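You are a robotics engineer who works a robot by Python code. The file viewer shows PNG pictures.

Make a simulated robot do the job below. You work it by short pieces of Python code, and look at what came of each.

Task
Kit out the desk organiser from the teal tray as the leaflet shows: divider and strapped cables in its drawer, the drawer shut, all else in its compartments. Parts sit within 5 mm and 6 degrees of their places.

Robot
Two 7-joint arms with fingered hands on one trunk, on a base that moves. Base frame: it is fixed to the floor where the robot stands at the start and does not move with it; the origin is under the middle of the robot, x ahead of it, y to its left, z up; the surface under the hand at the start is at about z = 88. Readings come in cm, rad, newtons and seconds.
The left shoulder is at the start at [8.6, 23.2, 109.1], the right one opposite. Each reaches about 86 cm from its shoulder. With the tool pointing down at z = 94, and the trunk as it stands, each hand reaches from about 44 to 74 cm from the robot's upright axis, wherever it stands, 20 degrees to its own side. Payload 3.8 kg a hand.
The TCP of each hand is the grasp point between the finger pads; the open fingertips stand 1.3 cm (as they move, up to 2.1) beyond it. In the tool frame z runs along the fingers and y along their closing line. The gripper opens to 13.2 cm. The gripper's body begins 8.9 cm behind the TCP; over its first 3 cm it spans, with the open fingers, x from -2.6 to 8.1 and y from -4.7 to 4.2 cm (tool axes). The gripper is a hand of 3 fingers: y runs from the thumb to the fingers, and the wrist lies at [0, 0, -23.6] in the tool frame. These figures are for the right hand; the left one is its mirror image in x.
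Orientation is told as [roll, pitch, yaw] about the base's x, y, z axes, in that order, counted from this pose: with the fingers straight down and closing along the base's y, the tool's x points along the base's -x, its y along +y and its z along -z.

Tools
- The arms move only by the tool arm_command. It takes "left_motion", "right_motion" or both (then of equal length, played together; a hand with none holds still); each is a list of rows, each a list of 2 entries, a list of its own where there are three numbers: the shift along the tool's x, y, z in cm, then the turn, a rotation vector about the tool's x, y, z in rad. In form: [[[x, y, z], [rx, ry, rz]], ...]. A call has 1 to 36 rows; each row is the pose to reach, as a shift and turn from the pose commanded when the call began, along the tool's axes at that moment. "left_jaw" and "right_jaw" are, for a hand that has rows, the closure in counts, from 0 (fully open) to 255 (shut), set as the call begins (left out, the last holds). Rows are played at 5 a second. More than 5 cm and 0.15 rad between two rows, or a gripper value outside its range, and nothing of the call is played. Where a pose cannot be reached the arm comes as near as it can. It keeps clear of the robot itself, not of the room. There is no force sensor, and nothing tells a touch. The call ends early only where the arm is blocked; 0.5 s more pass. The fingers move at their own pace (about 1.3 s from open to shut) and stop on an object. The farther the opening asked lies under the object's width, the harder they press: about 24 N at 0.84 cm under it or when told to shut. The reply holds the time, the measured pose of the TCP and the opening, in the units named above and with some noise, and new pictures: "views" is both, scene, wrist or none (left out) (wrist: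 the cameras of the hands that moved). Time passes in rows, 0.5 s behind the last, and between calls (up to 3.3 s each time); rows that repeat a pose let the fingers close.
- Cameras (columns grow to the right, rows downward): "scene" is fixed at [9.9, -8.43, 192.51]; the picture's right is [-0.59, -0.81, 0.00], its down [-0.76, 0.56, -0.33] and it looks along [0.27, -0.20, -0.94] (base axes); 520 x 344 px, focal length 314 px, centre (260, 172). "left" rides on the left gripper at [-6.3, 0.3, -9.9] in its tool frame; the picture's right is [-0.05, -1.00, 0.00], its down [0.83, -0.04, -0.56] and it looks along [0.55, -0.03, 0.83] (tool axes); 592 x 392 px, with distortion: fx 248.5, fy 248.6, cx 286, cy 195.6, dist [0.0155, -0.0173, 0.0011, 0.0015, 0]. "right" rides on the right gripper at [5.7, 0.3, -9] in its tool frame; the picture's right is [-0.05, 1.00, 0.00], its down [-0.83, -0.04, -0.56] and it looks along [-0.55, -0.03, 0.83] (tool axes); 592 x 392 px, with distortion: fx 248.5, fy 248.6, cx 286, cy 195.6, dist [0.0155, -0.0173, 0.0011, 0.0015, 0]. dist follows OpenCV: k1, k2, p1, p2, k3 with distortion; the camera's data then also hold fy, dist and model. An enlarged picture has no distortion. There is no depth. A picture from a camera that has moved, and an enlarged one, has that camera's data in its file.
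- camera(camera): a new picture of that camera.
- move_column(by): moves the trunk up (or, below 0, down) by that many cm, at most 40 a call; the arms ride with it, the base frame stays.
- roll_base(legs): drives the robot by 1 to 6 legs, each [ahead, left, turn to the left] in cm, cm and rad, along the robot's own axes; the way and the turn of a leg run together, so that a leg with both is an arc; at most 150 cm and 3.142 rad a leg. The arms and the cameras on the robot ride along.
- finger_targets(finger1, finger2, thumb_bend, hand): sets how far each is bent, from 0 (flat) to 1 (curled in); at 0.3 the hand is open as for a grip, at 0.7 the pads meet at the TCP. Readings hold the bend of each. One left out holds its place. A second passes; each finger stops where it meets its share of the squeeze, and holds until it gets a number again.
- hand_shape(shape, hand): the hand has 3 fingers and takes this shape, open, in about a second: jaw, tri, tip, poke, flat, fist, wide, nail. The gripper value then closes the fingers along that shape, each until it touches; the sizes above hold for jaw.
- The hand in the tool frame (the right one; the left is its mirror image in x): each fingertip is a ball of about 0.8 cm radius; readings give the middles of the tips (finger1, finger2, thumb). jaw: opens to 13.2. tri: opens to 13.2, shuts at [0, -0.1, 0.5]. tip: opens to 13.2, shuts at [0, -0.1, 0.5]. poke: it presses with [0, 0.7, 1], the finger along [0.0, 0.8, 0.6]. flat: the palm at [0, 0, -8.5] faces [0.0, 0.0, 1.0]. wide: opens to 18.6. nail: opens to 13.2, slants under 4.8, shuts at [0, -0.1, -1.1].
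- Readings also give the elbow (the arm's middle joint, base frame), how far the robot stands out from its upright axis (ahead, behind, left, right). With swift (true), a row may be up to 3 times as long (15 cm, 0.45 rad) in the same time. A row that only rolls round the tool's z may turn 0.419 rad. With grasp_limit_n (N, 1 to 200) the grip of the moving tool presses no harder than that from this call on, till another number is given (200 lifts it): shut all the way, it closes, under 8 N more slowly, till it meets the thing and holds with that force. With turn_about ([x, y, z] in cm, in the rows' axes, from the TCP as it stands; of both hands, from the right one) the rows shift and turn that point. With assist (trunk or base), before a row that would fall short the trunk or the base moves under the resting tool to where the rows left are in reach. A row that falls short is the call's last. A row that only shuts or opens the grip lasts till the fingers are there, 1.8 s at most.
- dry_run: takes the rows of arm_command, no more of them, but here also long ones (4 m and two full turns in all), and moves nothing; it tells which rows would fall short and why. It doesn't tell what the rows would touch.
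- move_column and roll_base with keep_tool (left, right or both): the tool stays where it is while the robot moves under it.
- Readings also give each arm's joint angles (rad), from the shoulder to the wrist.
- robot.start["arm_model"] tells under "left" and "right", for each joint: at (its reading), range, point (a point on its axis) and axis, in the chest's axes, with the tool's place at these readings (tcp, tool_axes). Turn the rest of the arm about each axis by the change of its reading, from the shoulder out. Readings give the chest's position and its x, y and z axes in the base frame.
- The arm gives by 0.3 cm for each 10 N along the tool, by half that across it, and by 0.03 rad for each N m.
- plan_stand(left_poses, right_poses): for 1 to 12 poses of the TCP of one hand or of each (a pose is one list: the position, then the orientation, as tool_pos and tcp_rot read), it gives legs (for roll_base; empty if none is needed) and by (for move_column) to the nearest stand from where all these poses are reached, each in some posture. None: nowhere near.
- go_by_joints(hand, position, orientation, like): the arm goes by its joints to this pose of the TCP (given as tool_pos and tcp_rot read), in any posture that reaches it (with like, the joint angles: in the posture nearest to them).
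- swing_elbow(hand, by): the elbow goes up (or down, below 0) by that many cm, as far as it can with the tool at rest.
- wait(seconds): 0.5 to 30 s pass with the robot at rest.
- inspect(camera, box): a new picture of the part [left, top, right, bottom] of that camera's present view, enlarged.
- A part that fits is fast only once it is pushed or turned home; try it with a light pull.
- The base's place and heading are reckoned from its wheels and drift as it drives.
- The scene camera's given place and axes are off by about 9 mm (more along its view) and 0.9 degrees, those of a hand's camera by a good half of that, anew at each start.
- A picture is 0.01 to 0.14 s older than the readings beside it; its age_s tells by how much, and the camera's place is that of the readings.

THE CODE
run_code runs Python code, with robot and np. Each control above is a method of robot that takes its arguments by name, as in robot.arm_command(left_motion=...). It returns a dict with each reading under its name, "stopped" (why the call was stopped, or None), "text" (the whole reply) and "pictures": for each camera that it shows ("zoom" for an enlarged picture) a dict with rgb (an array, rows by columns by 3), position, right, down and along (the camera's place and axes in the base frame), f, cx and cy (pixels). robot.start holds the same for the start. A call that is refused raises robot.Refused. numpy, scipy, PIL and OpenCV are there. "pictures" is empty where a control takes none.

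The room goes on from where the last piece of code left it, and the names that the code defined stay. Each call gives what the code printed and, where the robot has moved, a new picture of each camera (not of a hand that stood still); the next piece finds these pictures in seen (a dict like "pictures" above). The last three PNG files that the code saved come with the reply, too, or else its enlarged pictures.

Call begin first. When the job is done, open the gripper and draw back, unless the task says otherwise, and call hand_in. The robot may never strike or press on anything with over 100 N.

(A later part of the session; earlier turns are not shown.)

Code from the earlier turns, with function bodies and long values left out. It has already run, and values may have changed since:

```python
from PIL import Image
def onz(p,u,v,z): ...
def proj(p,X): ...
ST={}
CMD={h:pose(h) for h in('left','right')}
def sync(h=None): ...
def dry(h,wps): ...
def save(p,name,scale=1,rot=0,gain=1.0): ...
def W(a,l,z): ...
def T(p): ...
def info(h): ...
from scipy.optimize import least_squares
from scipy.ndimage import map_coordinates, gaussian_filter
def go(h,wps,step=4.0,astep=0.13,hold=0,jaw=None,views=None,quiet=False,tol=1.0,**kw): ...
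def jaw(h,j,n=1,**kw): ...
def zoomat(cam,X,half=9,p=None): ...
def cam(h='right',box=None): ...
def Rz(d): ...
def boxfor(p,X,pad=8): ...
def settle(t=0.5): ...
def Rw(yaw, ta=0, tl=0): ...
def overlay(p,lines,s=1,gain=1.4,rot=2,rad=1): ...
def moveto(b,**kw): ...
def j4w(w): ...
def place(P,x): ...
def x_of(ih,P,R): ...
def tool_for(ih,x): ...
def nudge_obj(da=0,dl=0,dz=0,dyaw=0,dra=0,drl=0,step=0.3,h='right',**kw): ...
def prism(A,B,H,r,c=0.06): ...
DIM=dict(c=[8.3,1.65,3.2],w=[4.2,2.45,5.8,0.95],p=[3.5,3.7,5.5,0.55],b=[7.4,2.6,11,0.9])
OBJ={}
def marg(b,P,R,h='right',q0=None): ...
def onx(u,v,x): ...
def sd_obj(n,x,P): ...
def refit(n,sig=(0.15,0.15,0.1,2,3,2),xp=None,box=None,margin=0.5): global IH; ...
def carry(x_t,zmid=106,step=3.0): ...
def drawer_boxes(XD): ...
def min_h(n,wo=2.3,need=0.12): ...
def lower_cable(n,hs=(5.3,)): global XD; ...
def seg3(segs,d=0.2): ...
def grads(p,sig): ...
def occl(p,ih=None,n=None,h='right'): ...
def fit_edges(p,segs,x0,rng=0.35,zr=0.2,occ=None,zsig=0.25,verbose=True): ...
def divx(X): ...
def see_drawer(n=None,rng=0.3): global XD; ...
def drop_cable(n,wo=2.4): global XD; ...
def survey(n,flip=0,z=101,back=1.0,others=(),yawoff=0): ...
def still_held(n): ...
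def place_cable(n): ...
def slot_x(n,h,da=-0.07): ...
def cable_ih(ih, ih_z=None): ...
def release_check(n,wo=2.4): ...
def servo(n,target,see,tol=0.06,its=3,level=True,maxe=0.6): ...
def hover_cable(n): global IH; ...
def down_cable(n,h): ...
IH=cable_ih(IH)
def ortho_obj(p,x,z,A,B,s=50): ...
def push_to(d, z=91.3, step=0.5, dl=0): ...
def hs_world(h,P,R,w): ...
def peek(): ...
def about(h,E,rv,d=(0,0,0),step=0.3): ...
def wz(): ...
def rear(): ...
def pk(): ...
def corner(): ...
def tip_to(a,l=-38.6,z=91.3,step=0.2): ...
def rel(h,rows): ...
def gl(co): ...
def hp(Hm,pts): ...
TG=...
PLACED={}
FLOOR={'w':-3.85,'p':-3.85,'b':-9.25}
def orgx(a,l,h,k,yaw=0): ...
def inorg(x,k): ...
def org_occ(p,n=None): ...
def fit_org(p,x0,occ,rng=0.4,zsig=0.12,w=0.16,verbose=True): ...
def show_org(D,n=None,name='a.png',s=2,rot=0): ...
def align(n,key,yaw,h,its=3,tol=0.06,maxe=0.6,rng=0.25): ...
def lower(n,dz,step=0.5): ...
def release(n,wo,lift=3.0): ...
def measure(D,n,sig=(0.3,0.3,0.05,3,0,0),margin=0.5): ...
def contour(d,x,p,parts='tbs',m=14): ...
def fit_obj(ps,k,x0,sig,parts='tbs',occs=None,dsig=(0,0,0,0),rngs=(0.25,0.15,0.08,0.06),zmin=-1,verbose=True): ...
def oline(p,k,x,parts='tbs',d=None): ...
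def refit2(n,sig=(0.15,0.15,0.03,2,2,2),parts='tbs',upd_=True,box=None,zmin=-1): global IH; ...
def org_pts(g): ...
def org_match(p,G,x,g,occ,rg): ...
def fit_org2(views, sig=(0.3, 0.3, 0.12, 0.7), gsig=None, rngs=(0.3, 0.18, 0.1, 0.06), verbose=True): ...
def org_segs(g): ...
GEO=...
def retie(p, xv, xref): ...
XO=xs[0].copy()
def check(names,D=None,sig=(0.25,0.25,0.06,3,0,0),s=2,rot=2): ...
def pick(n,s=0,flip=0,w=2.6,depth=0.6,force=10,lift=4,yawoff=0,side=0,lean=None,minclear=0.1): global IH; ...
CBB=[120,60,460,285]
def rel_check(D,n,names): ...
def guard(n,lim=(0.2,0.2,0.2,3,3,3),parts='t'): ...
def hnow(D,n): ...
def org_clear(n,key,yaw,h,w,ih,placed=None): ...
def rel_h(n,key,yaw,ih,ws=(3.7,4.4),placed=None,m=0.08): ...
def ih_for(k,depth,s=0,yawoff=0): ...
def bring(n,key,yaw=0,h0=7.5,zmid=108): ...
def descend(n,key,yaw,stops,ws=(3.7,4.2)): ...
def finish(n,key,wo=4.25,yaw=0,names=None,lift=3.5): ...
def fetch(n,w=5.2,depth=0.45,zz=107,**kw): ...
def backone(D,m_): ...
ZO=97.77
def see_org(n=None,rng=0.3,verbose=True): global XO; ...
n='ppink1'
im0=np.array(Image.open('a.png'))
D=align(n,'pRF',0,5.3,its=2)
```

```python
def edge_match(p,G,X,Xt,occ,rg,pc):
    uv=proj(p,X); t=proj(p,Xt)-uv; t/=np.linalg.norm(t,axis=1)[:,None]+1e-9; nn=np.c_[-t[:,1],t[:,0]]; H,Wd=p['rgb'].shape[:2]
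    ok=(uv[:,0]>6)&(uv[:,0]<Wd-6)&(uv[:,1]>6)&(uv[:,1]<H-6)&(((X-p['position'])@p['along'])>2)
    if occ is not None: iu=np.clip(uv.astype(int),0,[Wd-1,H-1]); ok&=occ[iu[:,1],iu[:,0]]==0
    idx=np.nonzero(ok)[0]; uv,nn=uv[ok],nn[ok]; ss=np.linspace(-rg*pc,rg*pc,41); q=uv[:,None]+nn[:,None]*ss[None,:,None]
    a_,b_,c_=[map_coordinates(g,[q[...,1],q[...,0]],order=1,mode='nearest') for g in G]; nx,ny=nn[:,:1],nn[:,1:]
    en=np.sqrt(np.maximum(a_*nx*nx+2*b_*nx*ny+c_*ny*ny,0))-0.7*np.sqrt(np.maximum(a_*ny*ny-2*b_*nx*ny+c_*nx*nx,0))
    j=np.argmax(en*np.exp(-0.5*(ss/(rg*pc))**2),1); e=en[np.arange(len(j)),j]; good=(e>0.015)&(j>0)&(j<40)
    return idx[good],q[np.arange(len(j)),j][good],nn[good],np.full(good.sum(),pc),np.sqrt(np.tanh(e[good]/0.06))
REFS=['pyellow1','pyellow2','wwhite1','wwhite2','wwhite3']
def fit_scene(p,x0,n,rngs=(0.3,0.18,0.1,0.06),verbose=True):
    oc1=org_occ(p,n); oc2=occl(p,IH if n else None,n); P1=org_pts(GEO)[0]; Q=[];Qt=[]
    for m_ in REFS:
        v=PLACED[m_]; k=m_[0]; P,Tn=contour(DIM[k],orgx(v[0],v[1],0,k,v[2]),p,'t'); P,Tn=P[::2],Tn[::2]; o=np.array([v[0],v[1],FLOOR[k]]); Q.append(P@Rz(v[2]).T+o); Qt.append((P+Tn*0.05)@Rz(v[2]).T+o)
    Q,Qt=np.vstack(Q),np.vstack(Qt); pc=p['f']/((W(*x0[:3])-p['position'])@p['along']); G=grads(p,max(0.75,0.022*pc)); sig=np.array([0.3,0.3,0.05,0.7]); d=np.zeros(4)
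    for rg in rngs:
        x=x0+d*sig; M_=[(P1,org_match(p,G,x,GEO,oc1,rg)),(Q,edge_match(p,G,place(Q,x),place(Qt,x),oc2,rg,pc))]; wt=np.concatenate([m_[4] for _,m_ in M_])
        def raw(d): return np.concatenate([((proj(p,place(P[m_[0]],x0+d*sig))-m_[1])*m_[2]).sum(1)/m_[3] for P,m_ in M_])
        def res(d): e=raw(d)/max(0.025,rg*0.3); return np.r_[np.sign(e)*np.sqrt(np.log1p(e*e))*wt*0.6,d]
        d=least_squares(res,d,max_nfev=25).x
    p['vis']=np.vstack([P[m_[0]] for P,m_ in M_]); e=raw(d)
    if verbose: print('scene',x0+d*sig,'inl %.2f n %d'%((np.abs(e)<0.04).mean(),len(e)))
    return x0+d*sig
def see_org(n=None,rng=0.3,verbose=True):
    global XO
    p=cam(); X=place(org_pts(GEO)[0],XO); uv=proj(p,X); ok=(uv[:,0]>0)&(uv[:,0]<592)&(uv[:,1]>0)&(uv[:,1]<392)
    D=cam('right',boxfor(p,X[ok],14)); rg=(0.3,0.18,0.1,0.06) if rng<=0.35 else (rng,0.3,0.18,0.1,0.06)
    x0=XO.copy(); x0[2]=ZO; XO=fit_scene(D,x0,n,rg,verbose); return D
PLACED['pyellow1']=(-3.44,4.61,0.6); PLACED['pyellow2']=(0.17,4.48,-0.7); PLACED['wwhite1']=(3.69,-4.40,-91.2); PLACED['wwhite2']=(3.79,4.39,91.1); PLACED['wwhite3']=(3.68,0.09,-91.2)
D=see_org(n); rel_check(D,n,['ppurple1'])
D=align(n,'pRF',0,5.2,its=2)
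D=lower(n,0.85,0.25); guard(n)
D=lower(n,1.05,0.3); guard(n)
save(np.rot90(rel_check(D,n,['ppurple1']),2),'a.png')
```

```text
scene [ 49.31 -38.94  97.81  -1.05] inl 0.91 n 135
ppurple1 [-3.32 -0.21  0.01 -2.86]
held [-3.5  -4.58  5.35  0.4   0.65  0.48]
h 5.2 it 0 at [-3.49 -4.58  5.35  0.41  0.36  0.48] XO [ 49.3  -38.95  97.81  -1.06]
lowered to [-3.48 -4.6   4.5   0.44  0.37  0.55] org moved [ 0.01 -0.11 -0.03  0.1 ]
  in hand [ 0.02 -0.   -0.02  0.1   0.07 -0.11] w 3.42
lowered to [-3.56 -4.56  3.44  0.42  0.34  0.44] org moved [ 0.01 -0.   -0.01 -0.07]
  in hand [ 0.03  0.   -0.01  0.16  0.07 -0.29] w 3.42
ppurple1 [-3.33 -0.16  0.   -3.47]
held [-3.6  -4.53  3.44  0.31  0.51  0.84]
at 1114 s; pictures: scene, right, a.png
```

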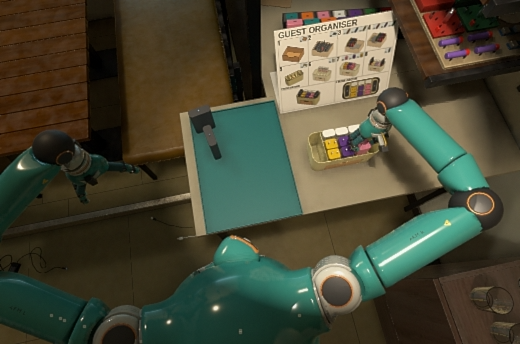

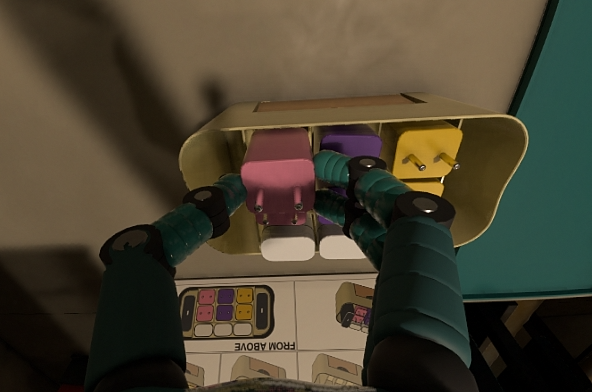

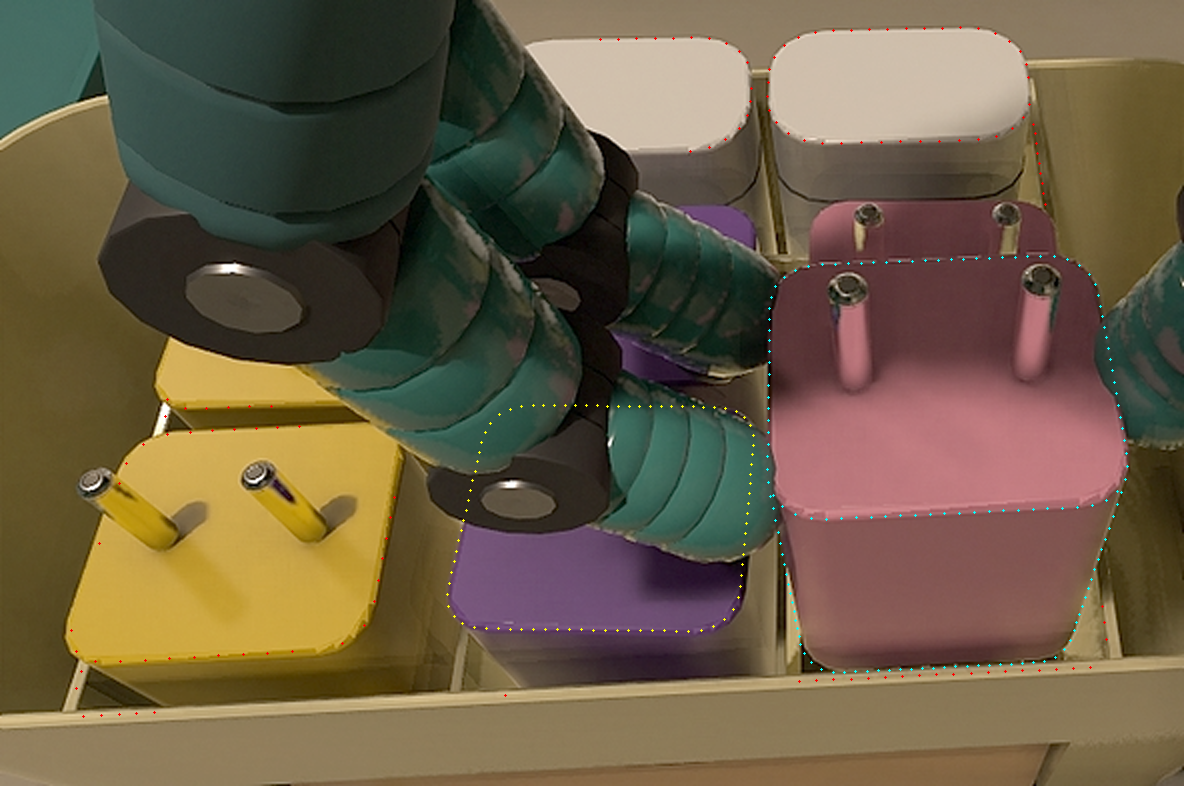

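```python
nudge_obj(0.08,0,-0.17,dyaw=0.5,step=0.1)
nudge_obj(0,0.70,0,step=0.08); settle(); D=see_org(n,0.25,False); print(inorg(x_of(IH,D['tp'],D['tR']),'p')); guard(n)
PLACED['ppurple1']=(-3.35,-0.05,-1); rel_check(D,n,['ppurple1'])
xo=inorg(x_of(IH,D['tp'],D['tR']),'p'); nudge_obj(0,-4.54-xo[1],0,dyaw=-0.7,step=0.15)
TG['pRF']=(-3.45,-4.54)
D=align(n,'pRF',0,3.25,its=2,maxe=0.35)
save(np.rot90(rel_check(D,n,['ppurple1']),2),'a.png')
```

```text
[-3.53 -3.89  3.27  0.82  0.39  0.43]
  in hand [ 0.05 -0.01  0.01  0.   -0.04 -0.56] w 3.42
ppurple1 [-3.35  0.03  0.01 -1.54]
held [-3.54 -3.89  3.28  0.83  0.25  0.6 ]
h 3.2 it 0 at [-3.46 -4.55  3.36  0.42  0.42  0.4 ] XO [ 49.33 -39.02  97.82  -1.03]
ppurple1 [-3.35  0.03  0.01 -1.38]
held [-3.58 -4.5   3.38  0.37  0.94  1.58]
at 1119 s; pictures: scene, a.png
```

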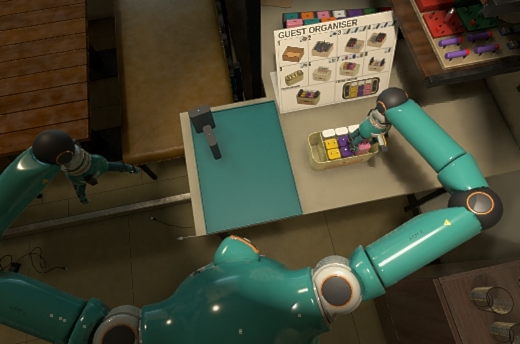

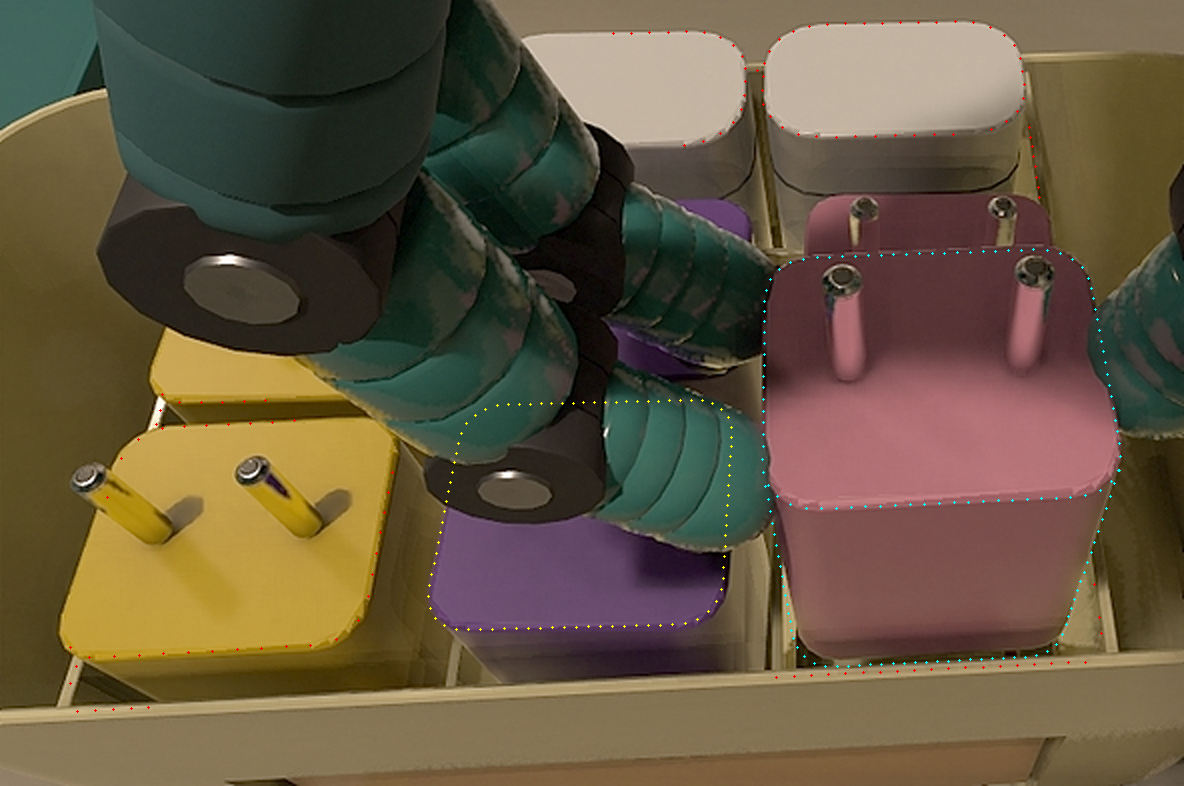

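```python
PLACED['ppurple1']=(-3.36,0.02,-1.4)
D=lower(n,1.05,0.25); guard(n)
xo=inorg(x_of(IH,D['tp'],D['tR']),'p')
nudge_obj(-3.03-xo[0],0,0,step=0.1); settle(); D=see_org(n,0.25,False); print(inorg(x_of(IH,D['tp'],D['tR']),'p')); guard(n); backone(D,'ppink2')
TG['pRF']=(-3.32,-4.50)
xo=inorg(x_of(IH,D['tp'],D['tR']),'p'); nudge_obj(-3.32-xo[0],0,0,step=0.15)
D=align(n,'pRF',0.5,2.2,its=2,maxe=0.35); x=backone(D,'ppink2')
for a_ in (-3.45,-3.35,-3.25):
    TG['t']=(a_,-4.5); print(a_,[(h,org_clear(n,'t',0.5,h,3.4,IH)[0],org_clear(n,'t',0.5,h,4.15,IH)[0]) for h in (1.4,1.5,1.7,2.0)])
save(overlay(D,[(oline(D,'p',x,'t'),(255,255,0))],2,1.4,2),'a.png')
```

```text
lowered to [-3.44 -4.47  2.19  0.21  0.42  0.42] org moved [-0.04  0.07  0.02 -0.31]
  in hand [ 0.06  0.02 -0.01  0.69  0.2  -0.54] w 3.42
[-3.03 -4.47  2.2  -0.15  0.37  0.4 ]
  in hand [ 0.06 -0.   -0.01  0.14 -0.04 -0.55] w 3.42
ppink2 [ 0.33 -4.79  0.   -0.47]
h 2.2 it 0 at [-3.3  -4.48  2.35 -0.04  0.37  0.44] XO [ 49.29 -39.07  97.84  -1.07]
ppink2 [ 0.35 -4.82  0.01 -0.19]
-3.45 [(1.4, 0.1, 0.01), (1.5, 0.13, 0.1), (1.7, 0.2, 0.12), (2.0, 0.29, 0.2)]
-3.35 [(1.4, 0.0, -0.0), (1.5, 0.03, 0.0), (1.7, 0.11, 0.02), (2.0, 0.2, 0.11)]
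-3.25 [(1.4, -0.09, -0.1), (1.5, -0.06, -0.09), (1.7, 0.02, -0.07), (2.0, 0.12, 0.02)]
at 1123 s; pictures: scene, right, a.png
```

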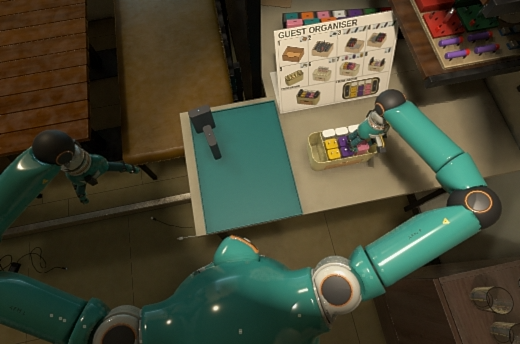

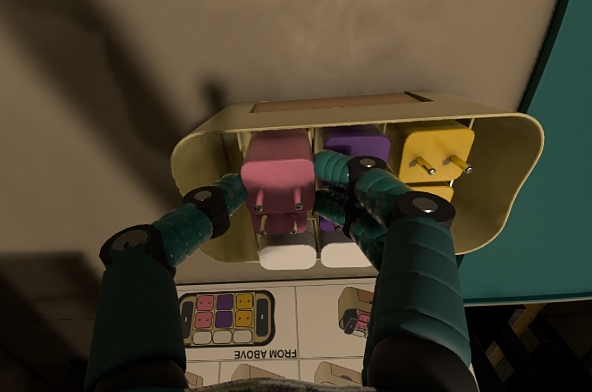

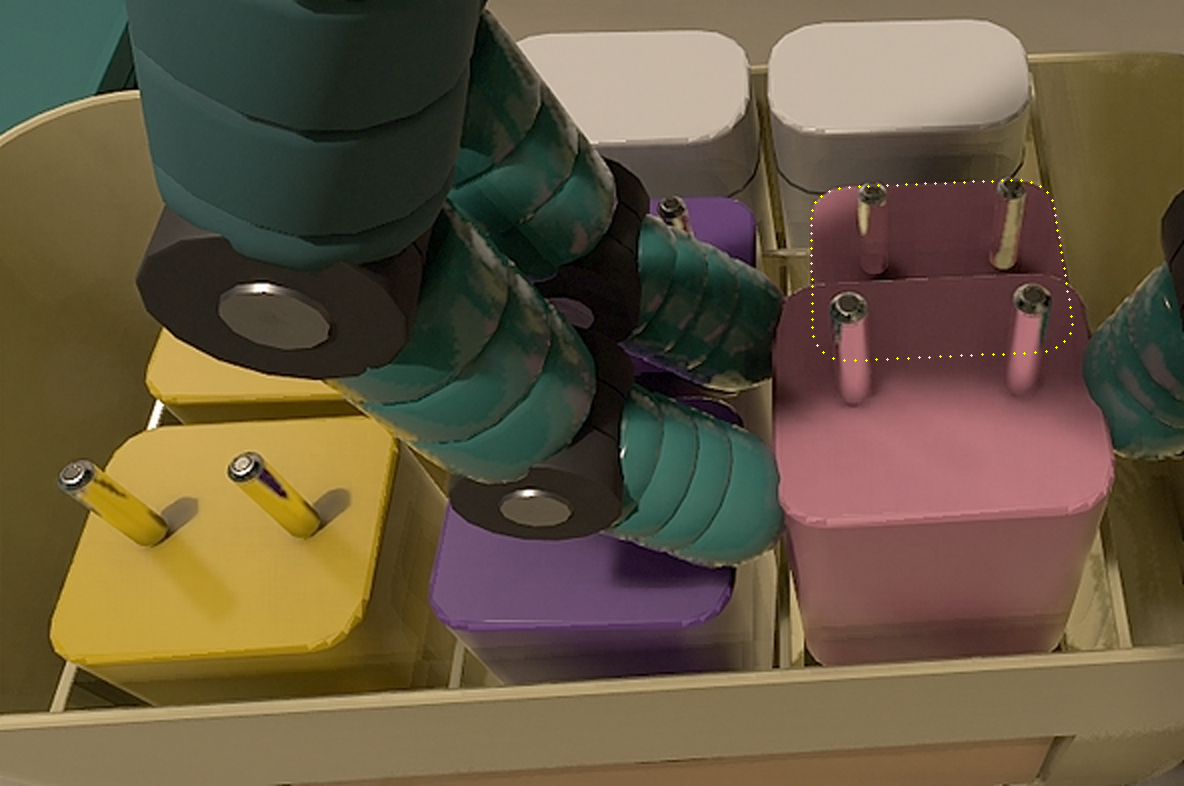

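```python
PLACED['ppink2']=(0.33,-4.78,-0.3)
nudge_obj(-0.07,0,0,dyaw=1.0); D=lower(n,0.8,0.15); guard(n)
jaw('right',255,6,grasp_limit_n=2.5,quiet=True); guard(n,lim=(1,1,1,10,10,10))
TG['pRF']=(-3.35,-4.54)
D=finish(n,'pRF',wo=4.15,names=['ppurple2','ppurple1','ppink2',n])
```

```text
lowered to [-3.31 -4.53  1.45  1.23  0.35  0.44] org moved [ 0.06  0.03 -0.03 -0.39]
  in hand [ 0.06 -0.02  0.01 -0.1  -0.11 -0.61] w 3.42
  in hand [ 0.    0.01 -0.11  0.01  0.07  0.46] w 3.42
ppurple2 stands at [ 0.24 -0.17  0.04 -0.13]
ppurple1 stands at [-3.39 -0.01 -0.04 -1.28]
ppink2 stands at [ 0.31 -4.84 -0.05  0.12]
ppink1 stands at [-3.35 -4.45 -0.01  0.5 ]
at 1132 s; pictures: scene, right, a.png
```

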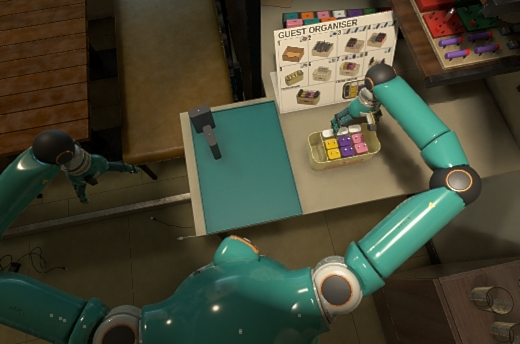

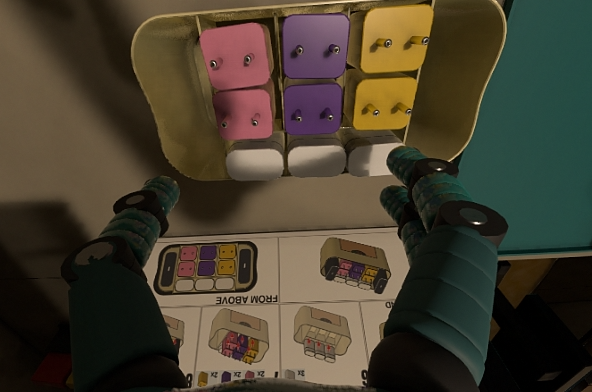

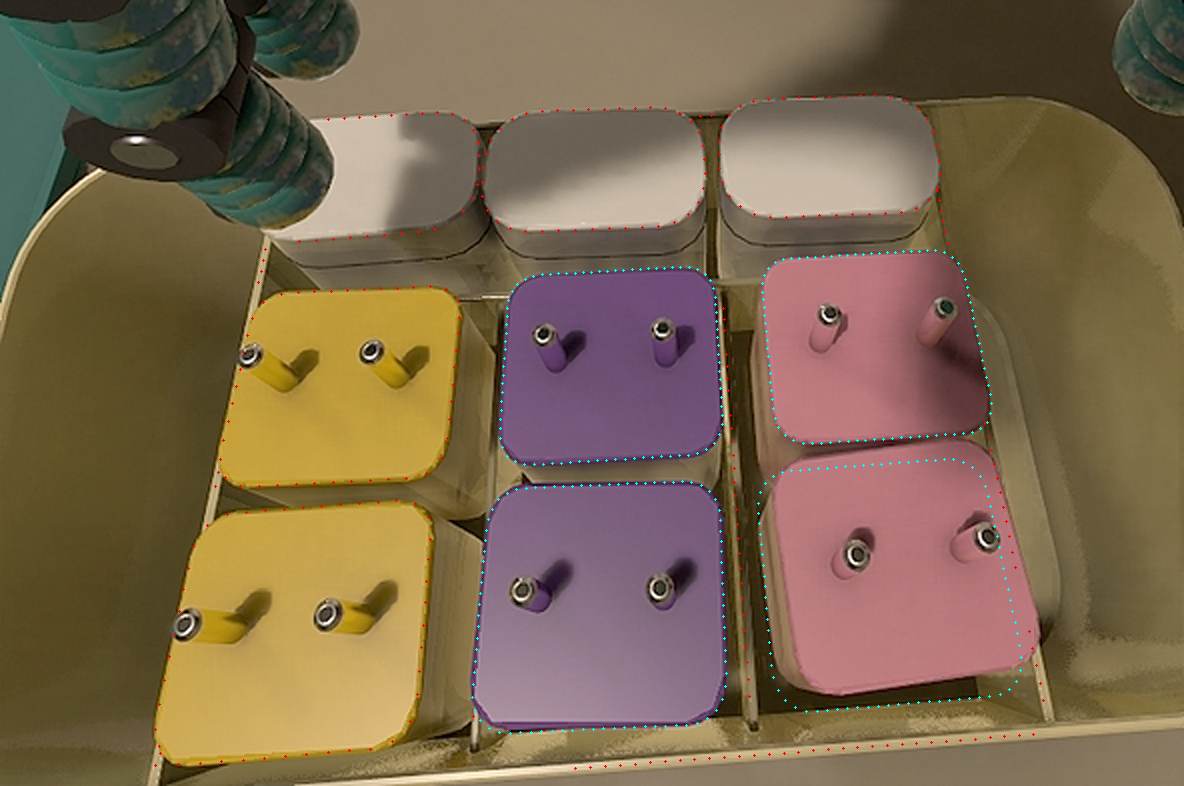

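```python
PLACED['ppink1']=(-3.08,-4.72,4.0)
Da=D; Xa=XO.copy()
go('right',[(place([[-3,-6,7.5]],XO)[0],Rw(-45),2.0),(place([[-2,-9,7]],XO)[0],Rw(-90),2.0)],quiet=True); settle()
Db=see_org(None,0.4); Xb=XO.copy()
vs=[retie(Da,Xa,XO),Db]
for m_ in ('ppink1','ppink2','ppurple1'):
    v=PLACED[m_]; x=fit_obj(vs,'p',orgx(v[0],v[1],0,'p',v[2]),(0.25,0.25,0.2,4,0,0),parts='t',rngs=(0.3,0.18,0.1,0.06)); print(m_,inorg(x,'p')); PLACED[m_]=tuple(inorg(x,'p')[[0,1,3]])
    if m_=='ppink1': x1=x
save(overlay(vs[0],[(oline(vs[0],'p',x1,'t'),(0,255,255))],2,1.4,2),'a.png'); save(overlay(Db,[(oline(Db,'p',x1,'t'),(0,255,255)),(place(Db['vis'],XO),(255,0,0))],2,1.4,0),'b.png'); save(zoomat('scene',W(48,-41,99),6),'c.png',2)
```

```text
scene [ 49.12 -39.02  97.82  -0.47] inl 0.99 n 116
obj [ 45.97 -43.7   93.9    3.45   0.     0.  ] inl 0.84 n 160
ppink1 [-3.11 -4.7   0.04  3.92  0.    0.  ]
obj [ 49.34 -43.83  93.86  -0.3    0.     0.  ] inl 0.89 n 170
ppink2 [ 0.27 -4.81  0.    0.17  0.    0.  ]
obj [ 45.73 -39.    93.7   -2.23   0.     0.  ] inl 0.89 n 117
ppurple1 [-3.38 -0.01 -0.16 -1.76  0.    0.  ]
at 1136 s; pictures: scene, right, a.png, b.png, c.png
```

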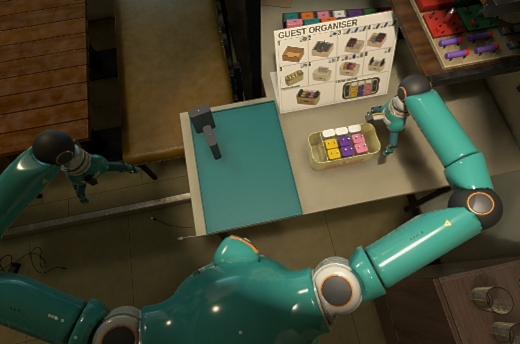

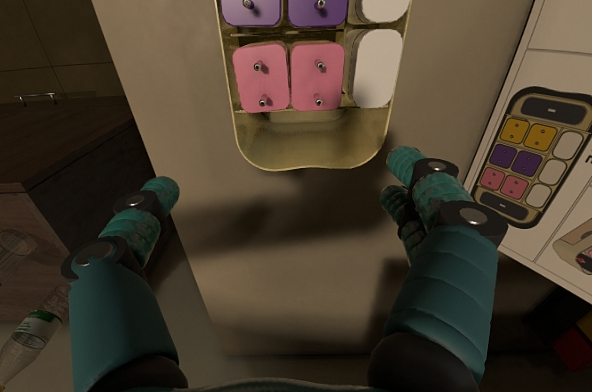

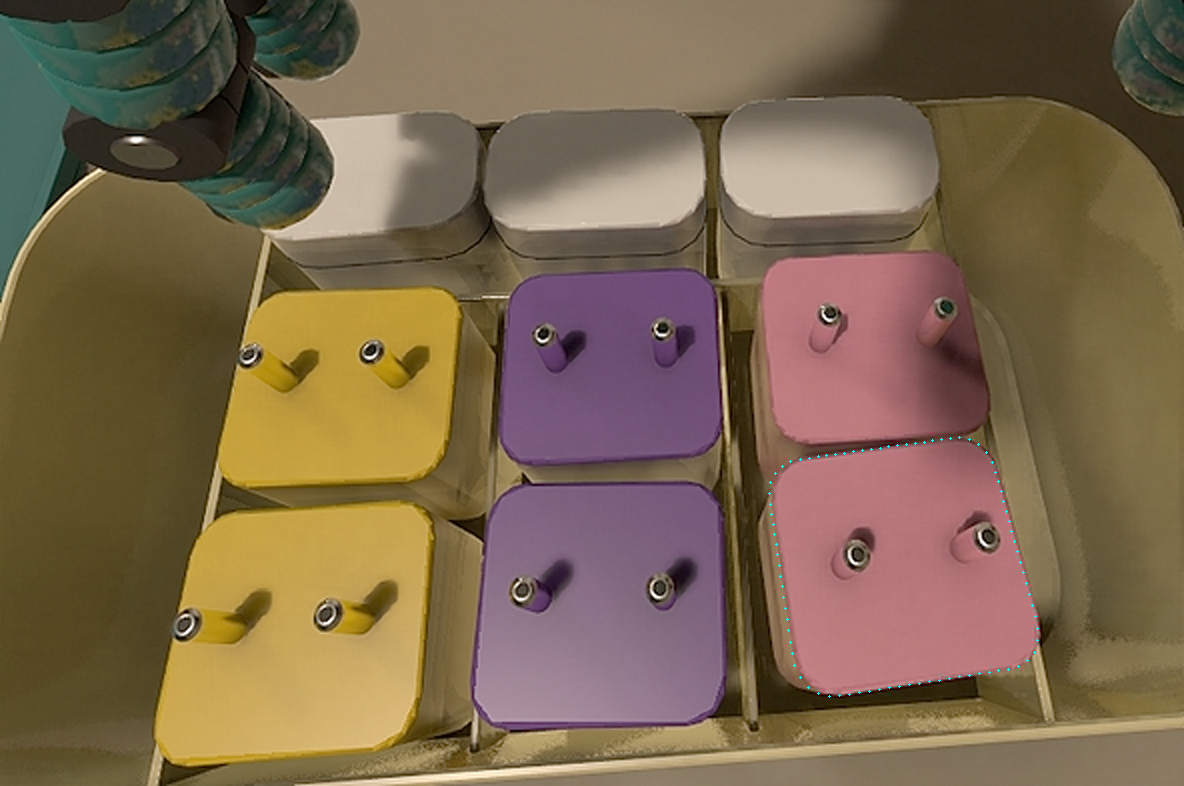

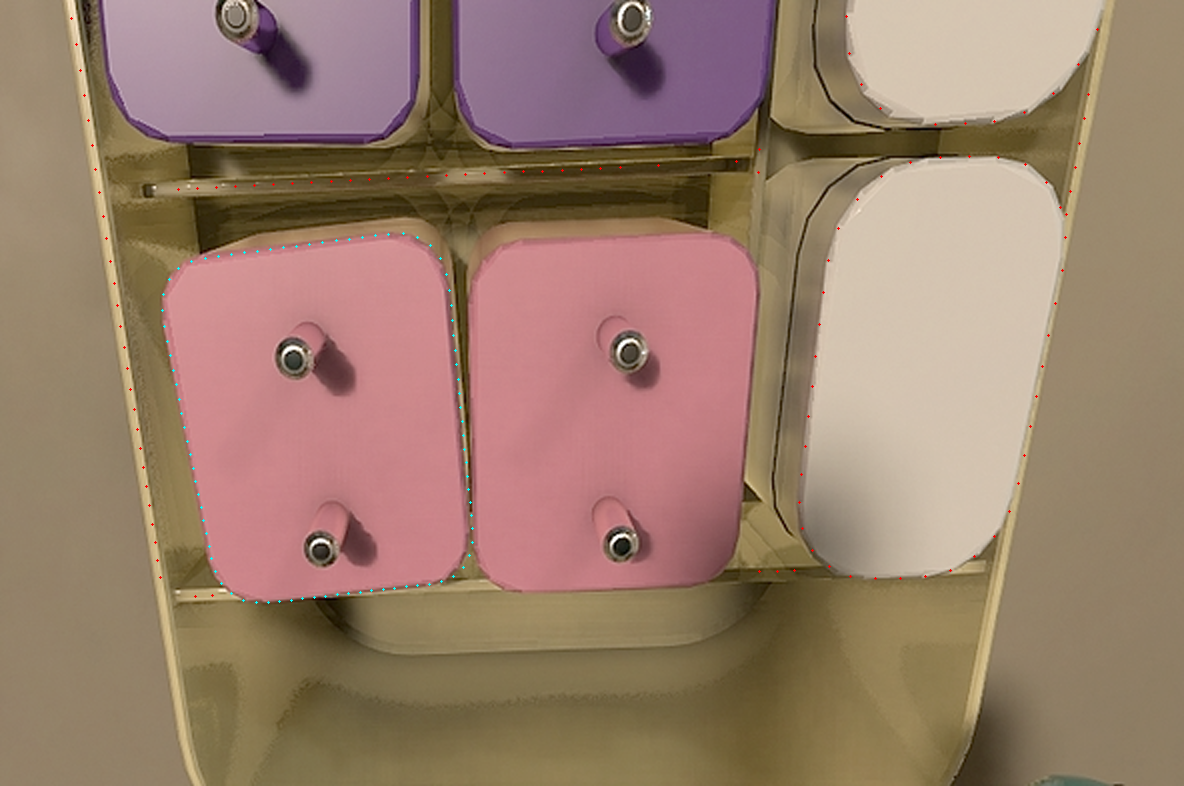

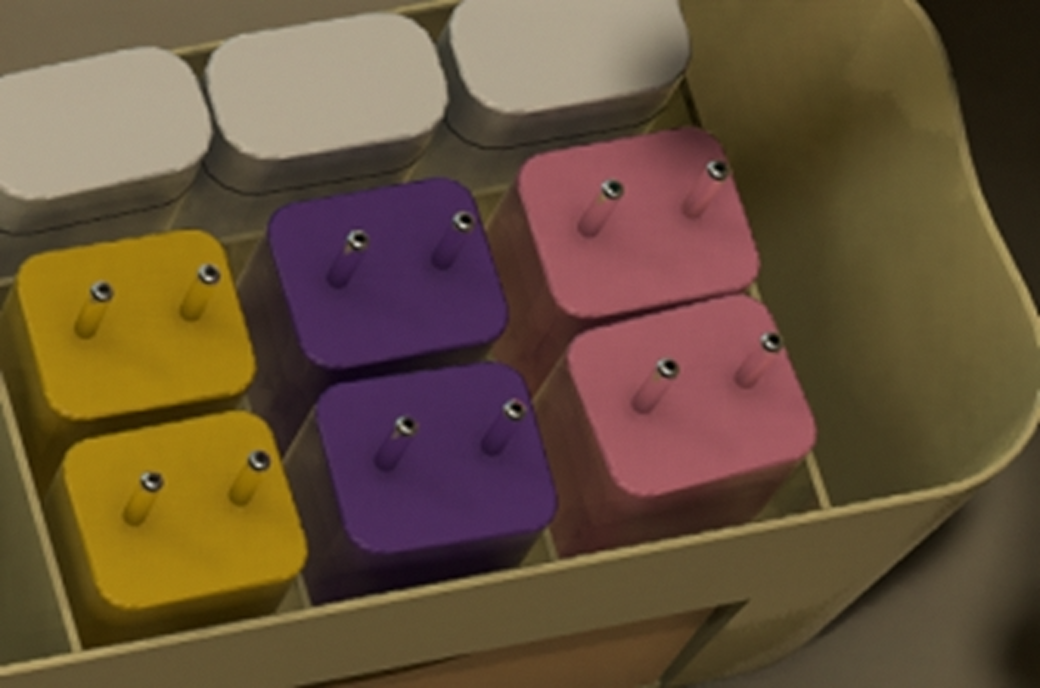

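```python
go('right',[(place([[2.0,-8.8,9]],XO)[0],Rw(-45),2.0),(place([[3.0,-9.3,8]],XO)[0],Rw(0),2.0)],quiet=True); settle()
De=see_org(None,0.4); Xe=XO.copy()
p=cam(); E1=cam('right',boxfor(p,place([[s*5.5,l_,z_] for s in(-1,1) for l_ in(-6,-11.5) for z_ in(0,-9.5)],XO),6))
print(inorg(np.r_[T(E1['position']),0,0,0],'b'))
L_=[(place([[a_,-6.86,z_] for a_ in np.arange(-4,4.1,0.5)],XO),c_) for z_,c_ in((-8.0,(255,0,0)),(-9.3,(0,255,255)))]
save(overlay(E1,L_,2,1.6,2),'a.png')
go('right',[(W(50,-35,111),Rw(-20),3.0),(W(57,0,111),Rw(-20),4.0)],quiet=True); settle()
p=cam(); OBJ['bblack1']=np.array([69.9,6.0,88.48,-80.4]); OBJ['bblack2']=np.array([60.24,3.6,88.48,9.5]); DIM['b']=[7.75,2.85,12.1,1.0]
B1=cam('right',boxfor(p,np.vstack([place(prism(*DIM['b']),OBJ[m_]) for m_ in OBJ]),25))
save(overlay(B1,[(oline(B1,'b',OBJ[m_]),(0,255,255)) for m_ in OBJ],2,1.8,2),'b.png')
```

```text
scene [ 49.24 -39.05  97.94  -0.86] inl 0.92 n 202
[-4.01 -8.87 28.09  0.86  0.    0.  ]
at 1143 s; pictures: scene, right, a.png, b.png
```

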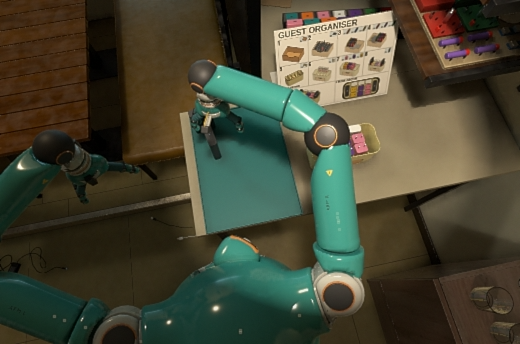

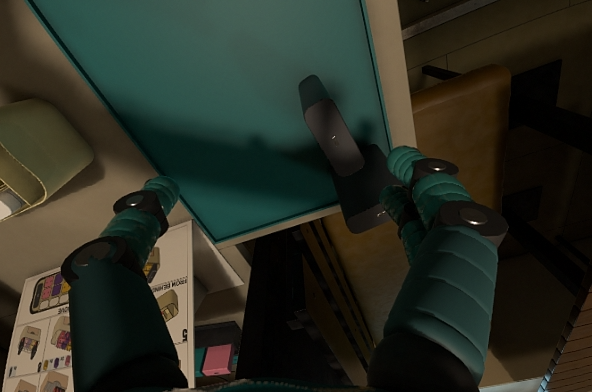

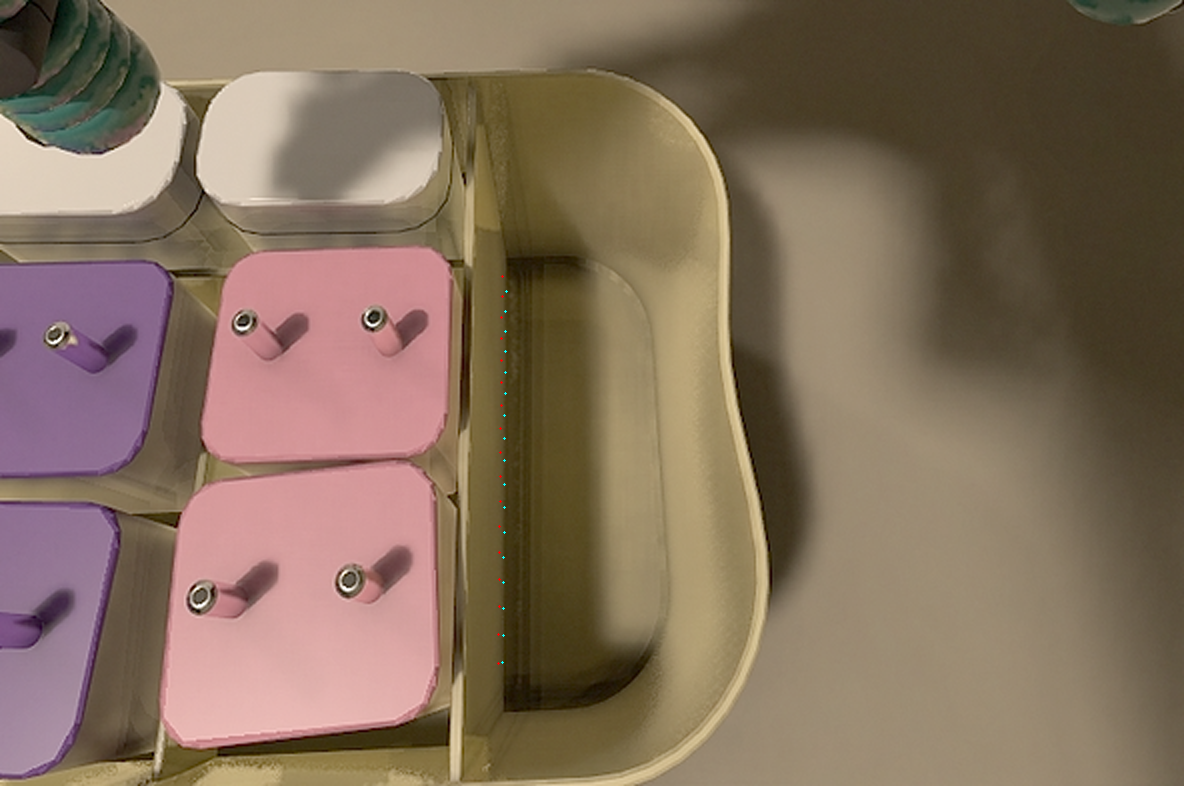

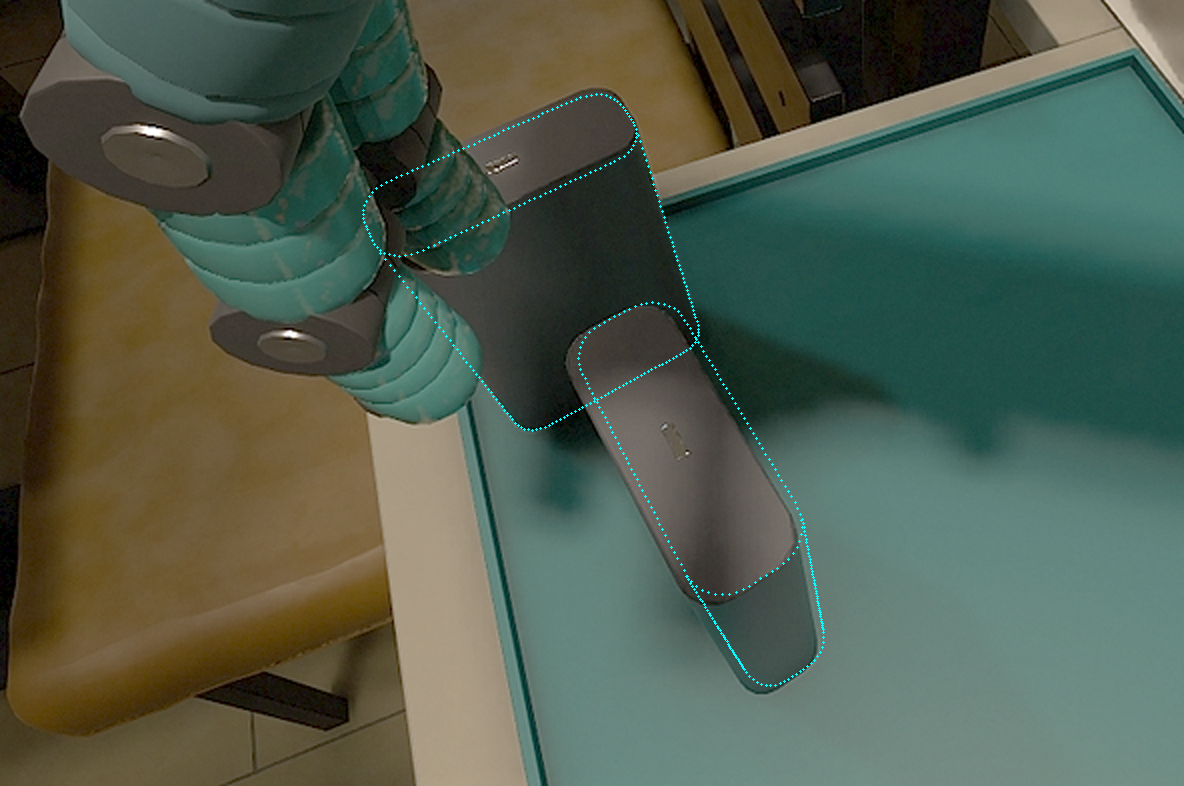

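```python
Hh_,Ww_=E1['rgb'].shape[:2]
def unrot(u,v,s=2): return (Ww_-1-((u+.5)/s-.5),Hh_-1-((v+.5)/s-.5))
for z_ in (-8.5,-9.0,-9.3,-9.6):
    print(z_,[inorg(np.r_[T(onz(E1,*unrot(u,v),Xe[2]+z_)),0,0,0],'b')[:2] for u,v in ((520,257),(520,711),(662,480))])
x=OBJ['bblack2']; R=Rw(x[3]-90)
go('right',[(W(x[0],x[1],109)+R[:,0]*1.0,R,3.0)],jaw=j4w(11),quiet=True); settle()
p=cam(); B2=cam('right',boxfor(p,place(prism(*DIM['b']),x),25))
x2=fit_obj([B1,B2],'b',x,(0.4,0.4,0.03,3,0,0),occs=[occl(B1),occl(B2)],dsig=(0.2,0.15,0.4,0.15),rngs=(0.4,0.25,0.15,0.08))
for q in (B1,B2): fit_obj(q,'b',x2[:4],(0.4,0.4,0.0,3,0,0),occs=[occl(q)],dsig=(0.2,0.15,0.4,0.15),rngs=(0.3,0.15,0.08))
save(np.hstack([overlay(q,[(oline(q,'b',x2,d=x2[6:]),(0,255,255))],1,1.8,2)[:392] for q in (B1,B2)]),'a.png',1.3)
```

```text
-8.5 [array([ 4.62, -7.28]), array([-4.85, -7.29]), array([ -0.66, -10.55])]
-9.0 [array([ 4.78, -7.25]), array([-4.87, -7.26]), array([ -0.59, -10.58])]
-9.3 [array([ 4.87, -7.24]), array([-4.88, -7.24]), array([ -0.56, -10.6 ])]
-9.6 [array([ 4.97, -7.22]), array([-4.88, -7.23]), array([ -0.52, -10.62])]
obj [60.11  3.84 88.5   9.76  0.    0.    7.7   2.85 12.36  1.  ] inl 0.80 n 486
obj [60.11  3.85 88.5   9.7   0.    0.    7.73  2.86 12.32  1.  ] inl 0.86 n 232
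obj [60.13  3.85 88.5   9.59  0.    0.    7.7   2.83 12.36  1.  ] inl 0.74 n 261
at 1146 s; pictures: scene, right, a.png
```

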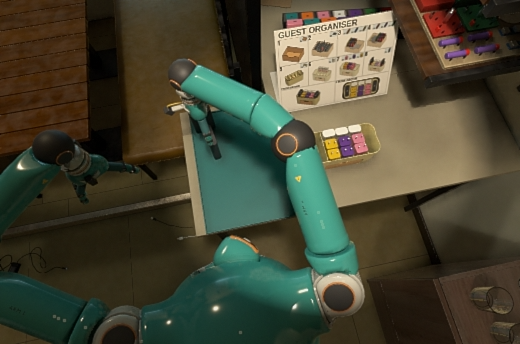

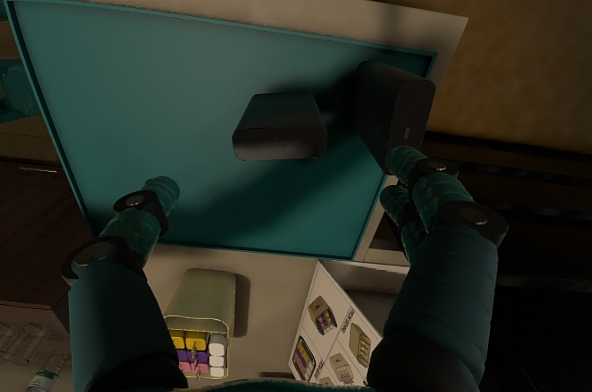

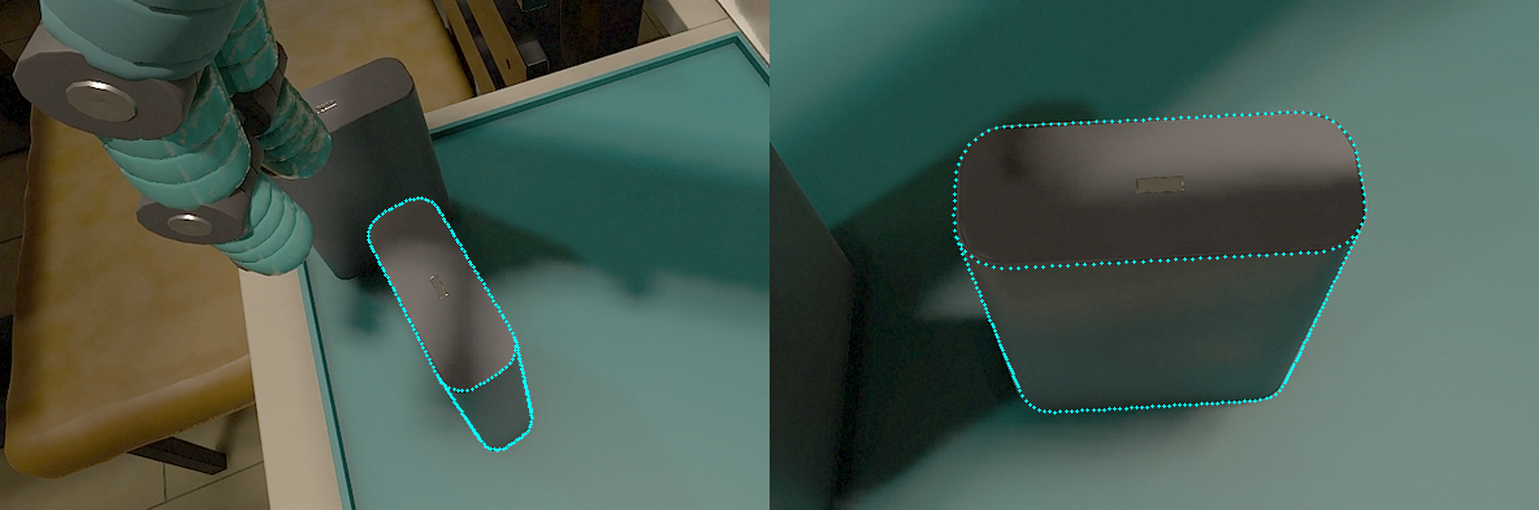

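```python
DIM['b']=[7.7,2.85,12.35,1.0]; FLOOR['b']=-9.3
OBJ['bblack2']=x2[:4].copy(); OBJ['bblack1']=fit_obj(B1,'b',OBJ['bblack1'],(0.4,0.4,0.0,3,0,0),occs=[occl(B1)],rngs=(0.4,0.25,0.15,0.08))[:4]
n='bblack2'
print(rel_h(n,'bR',0,ih_for('b',0.8,yawoff=-90),ws=(7.2,8.6)),[org_clear(n,k_,0,0,7.3,ih_for('b',0.8,yawoff=-90)) for k_ in('bR','bL')])
x3=pick(n,w=9.3,depth=0.8,force=20,lift=2.5,yawoff=-90)
```

```text
obj [ 69.91   5.99  88.48 -79.66   0.     0.  ] inl 0.82 n 153
(np.float64(0.05), 'wwhite1') [(0.28, 'wwhite1'), (0.27, 'wwhite2')]
clear (1.96, 'bblack1') obj [60.06  3.8  88.59 10.22  0.    0.  ] inl 0.90 n 258
before grip [ 0.02 -0.05 11.92] depth 0.88
w 6.73 [[1.11, 4.08, 0.56], [-1.15, 4.08, 0.48], [0.01, -4.42, 0.39]]
obj [60.01  3.82 90.97 10.13  0.25 -0.51] inl 0.91 n 256
moved in hand [ 0.03  0.03 -0.03 -0.03  0.23 -0.54] IH [ 0.05 -0.01 11.95] depth 0.85
at 1156 s; pictures: scene, right, a.png
```

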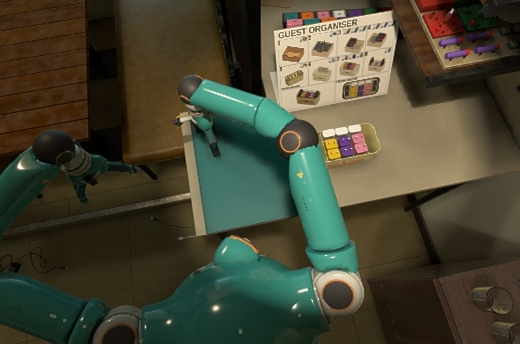

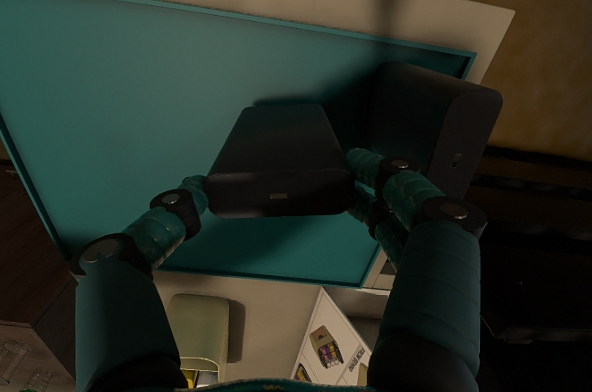

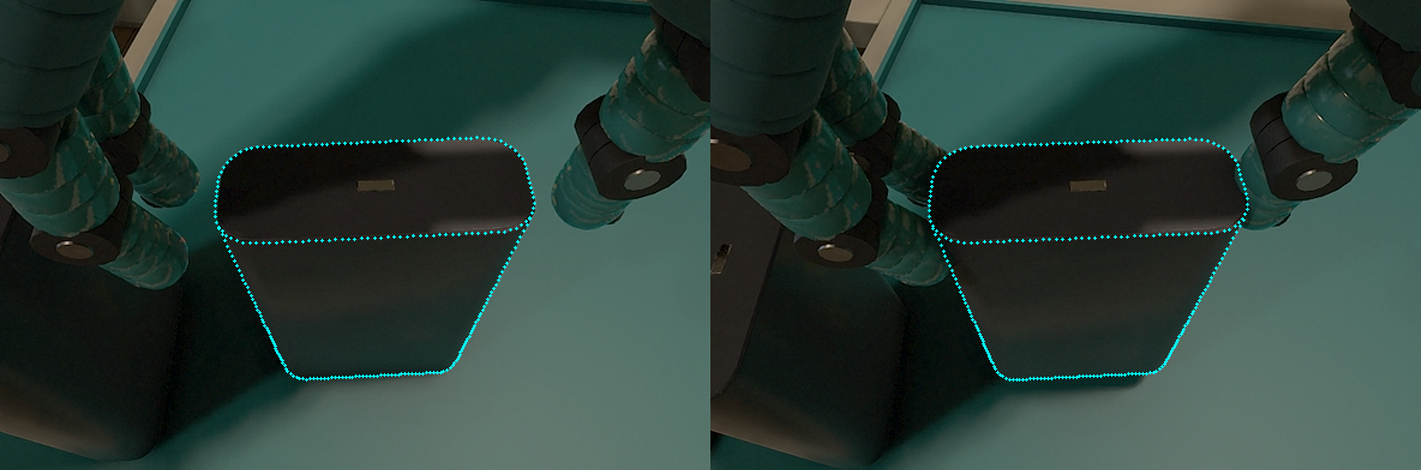

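```python
R9=CMD['right'][1]; XO[2]=ZO
TG['t']=(0,-9.0); Pt,Rt=tool_for(IH,orgx(*TG['t'],10.8,'b',0))
wps=[(W(55,-3,105),R9,2.0),(W(46,-15,111.5),Rt,2.5),(W(38,-27,111.5),Rt,2.5),(W(38,-47.8,111.5),Rt,2.5),(Pt,Rt,2.0)]
print(T(Pt)); r=dry('right',wps)
if 'every row' in r['text']:
    go('right',wps); settle(); info('right')
    D=see_org(n,0.5); c,x=refit2(n,sig=(0.2,0.2,0.08,1.5,1.5,1.5),box=CBB); print(IH[0],inorg(x,'b'))
    show_org(D,n)
```

```text
[ 49.23 -48.05 111.22]
every row is in reach
right fingertips at the last pose, as now bent (base frame): [[28.6, -65.2, 110.6], [27.5, -67.4, 110.6], [20.4, -62.6, 110.8]]
right T [ 49.59 -48.2  110.98] rpyT [ -0.8   -0.23 -90.91] err [ 0.36 -0.15 -0.24] w 6.69
right T [ 49.55 -48.21 110.93] rpyT [ -0.63  -0.23 -90.85] w 6.69 q [2.15, 1.607, -2.019, 1.321, 1.977, -1.597, 0.056] elb [ 20.13 -46.33 133.04]
scene [ 49.28 -38.95  97.77  -0.51] inl 0.94 n 147
in hand [-0.03 -0.03 -0.02  0.15  0.04  0.1 ] w 6.69
[ 0.02 -0.04 11.98] [ 0.18 -9.25 10.54 -0.29  0.02  0.21]
at 1164 s; pictures: scene, right, a.png
```

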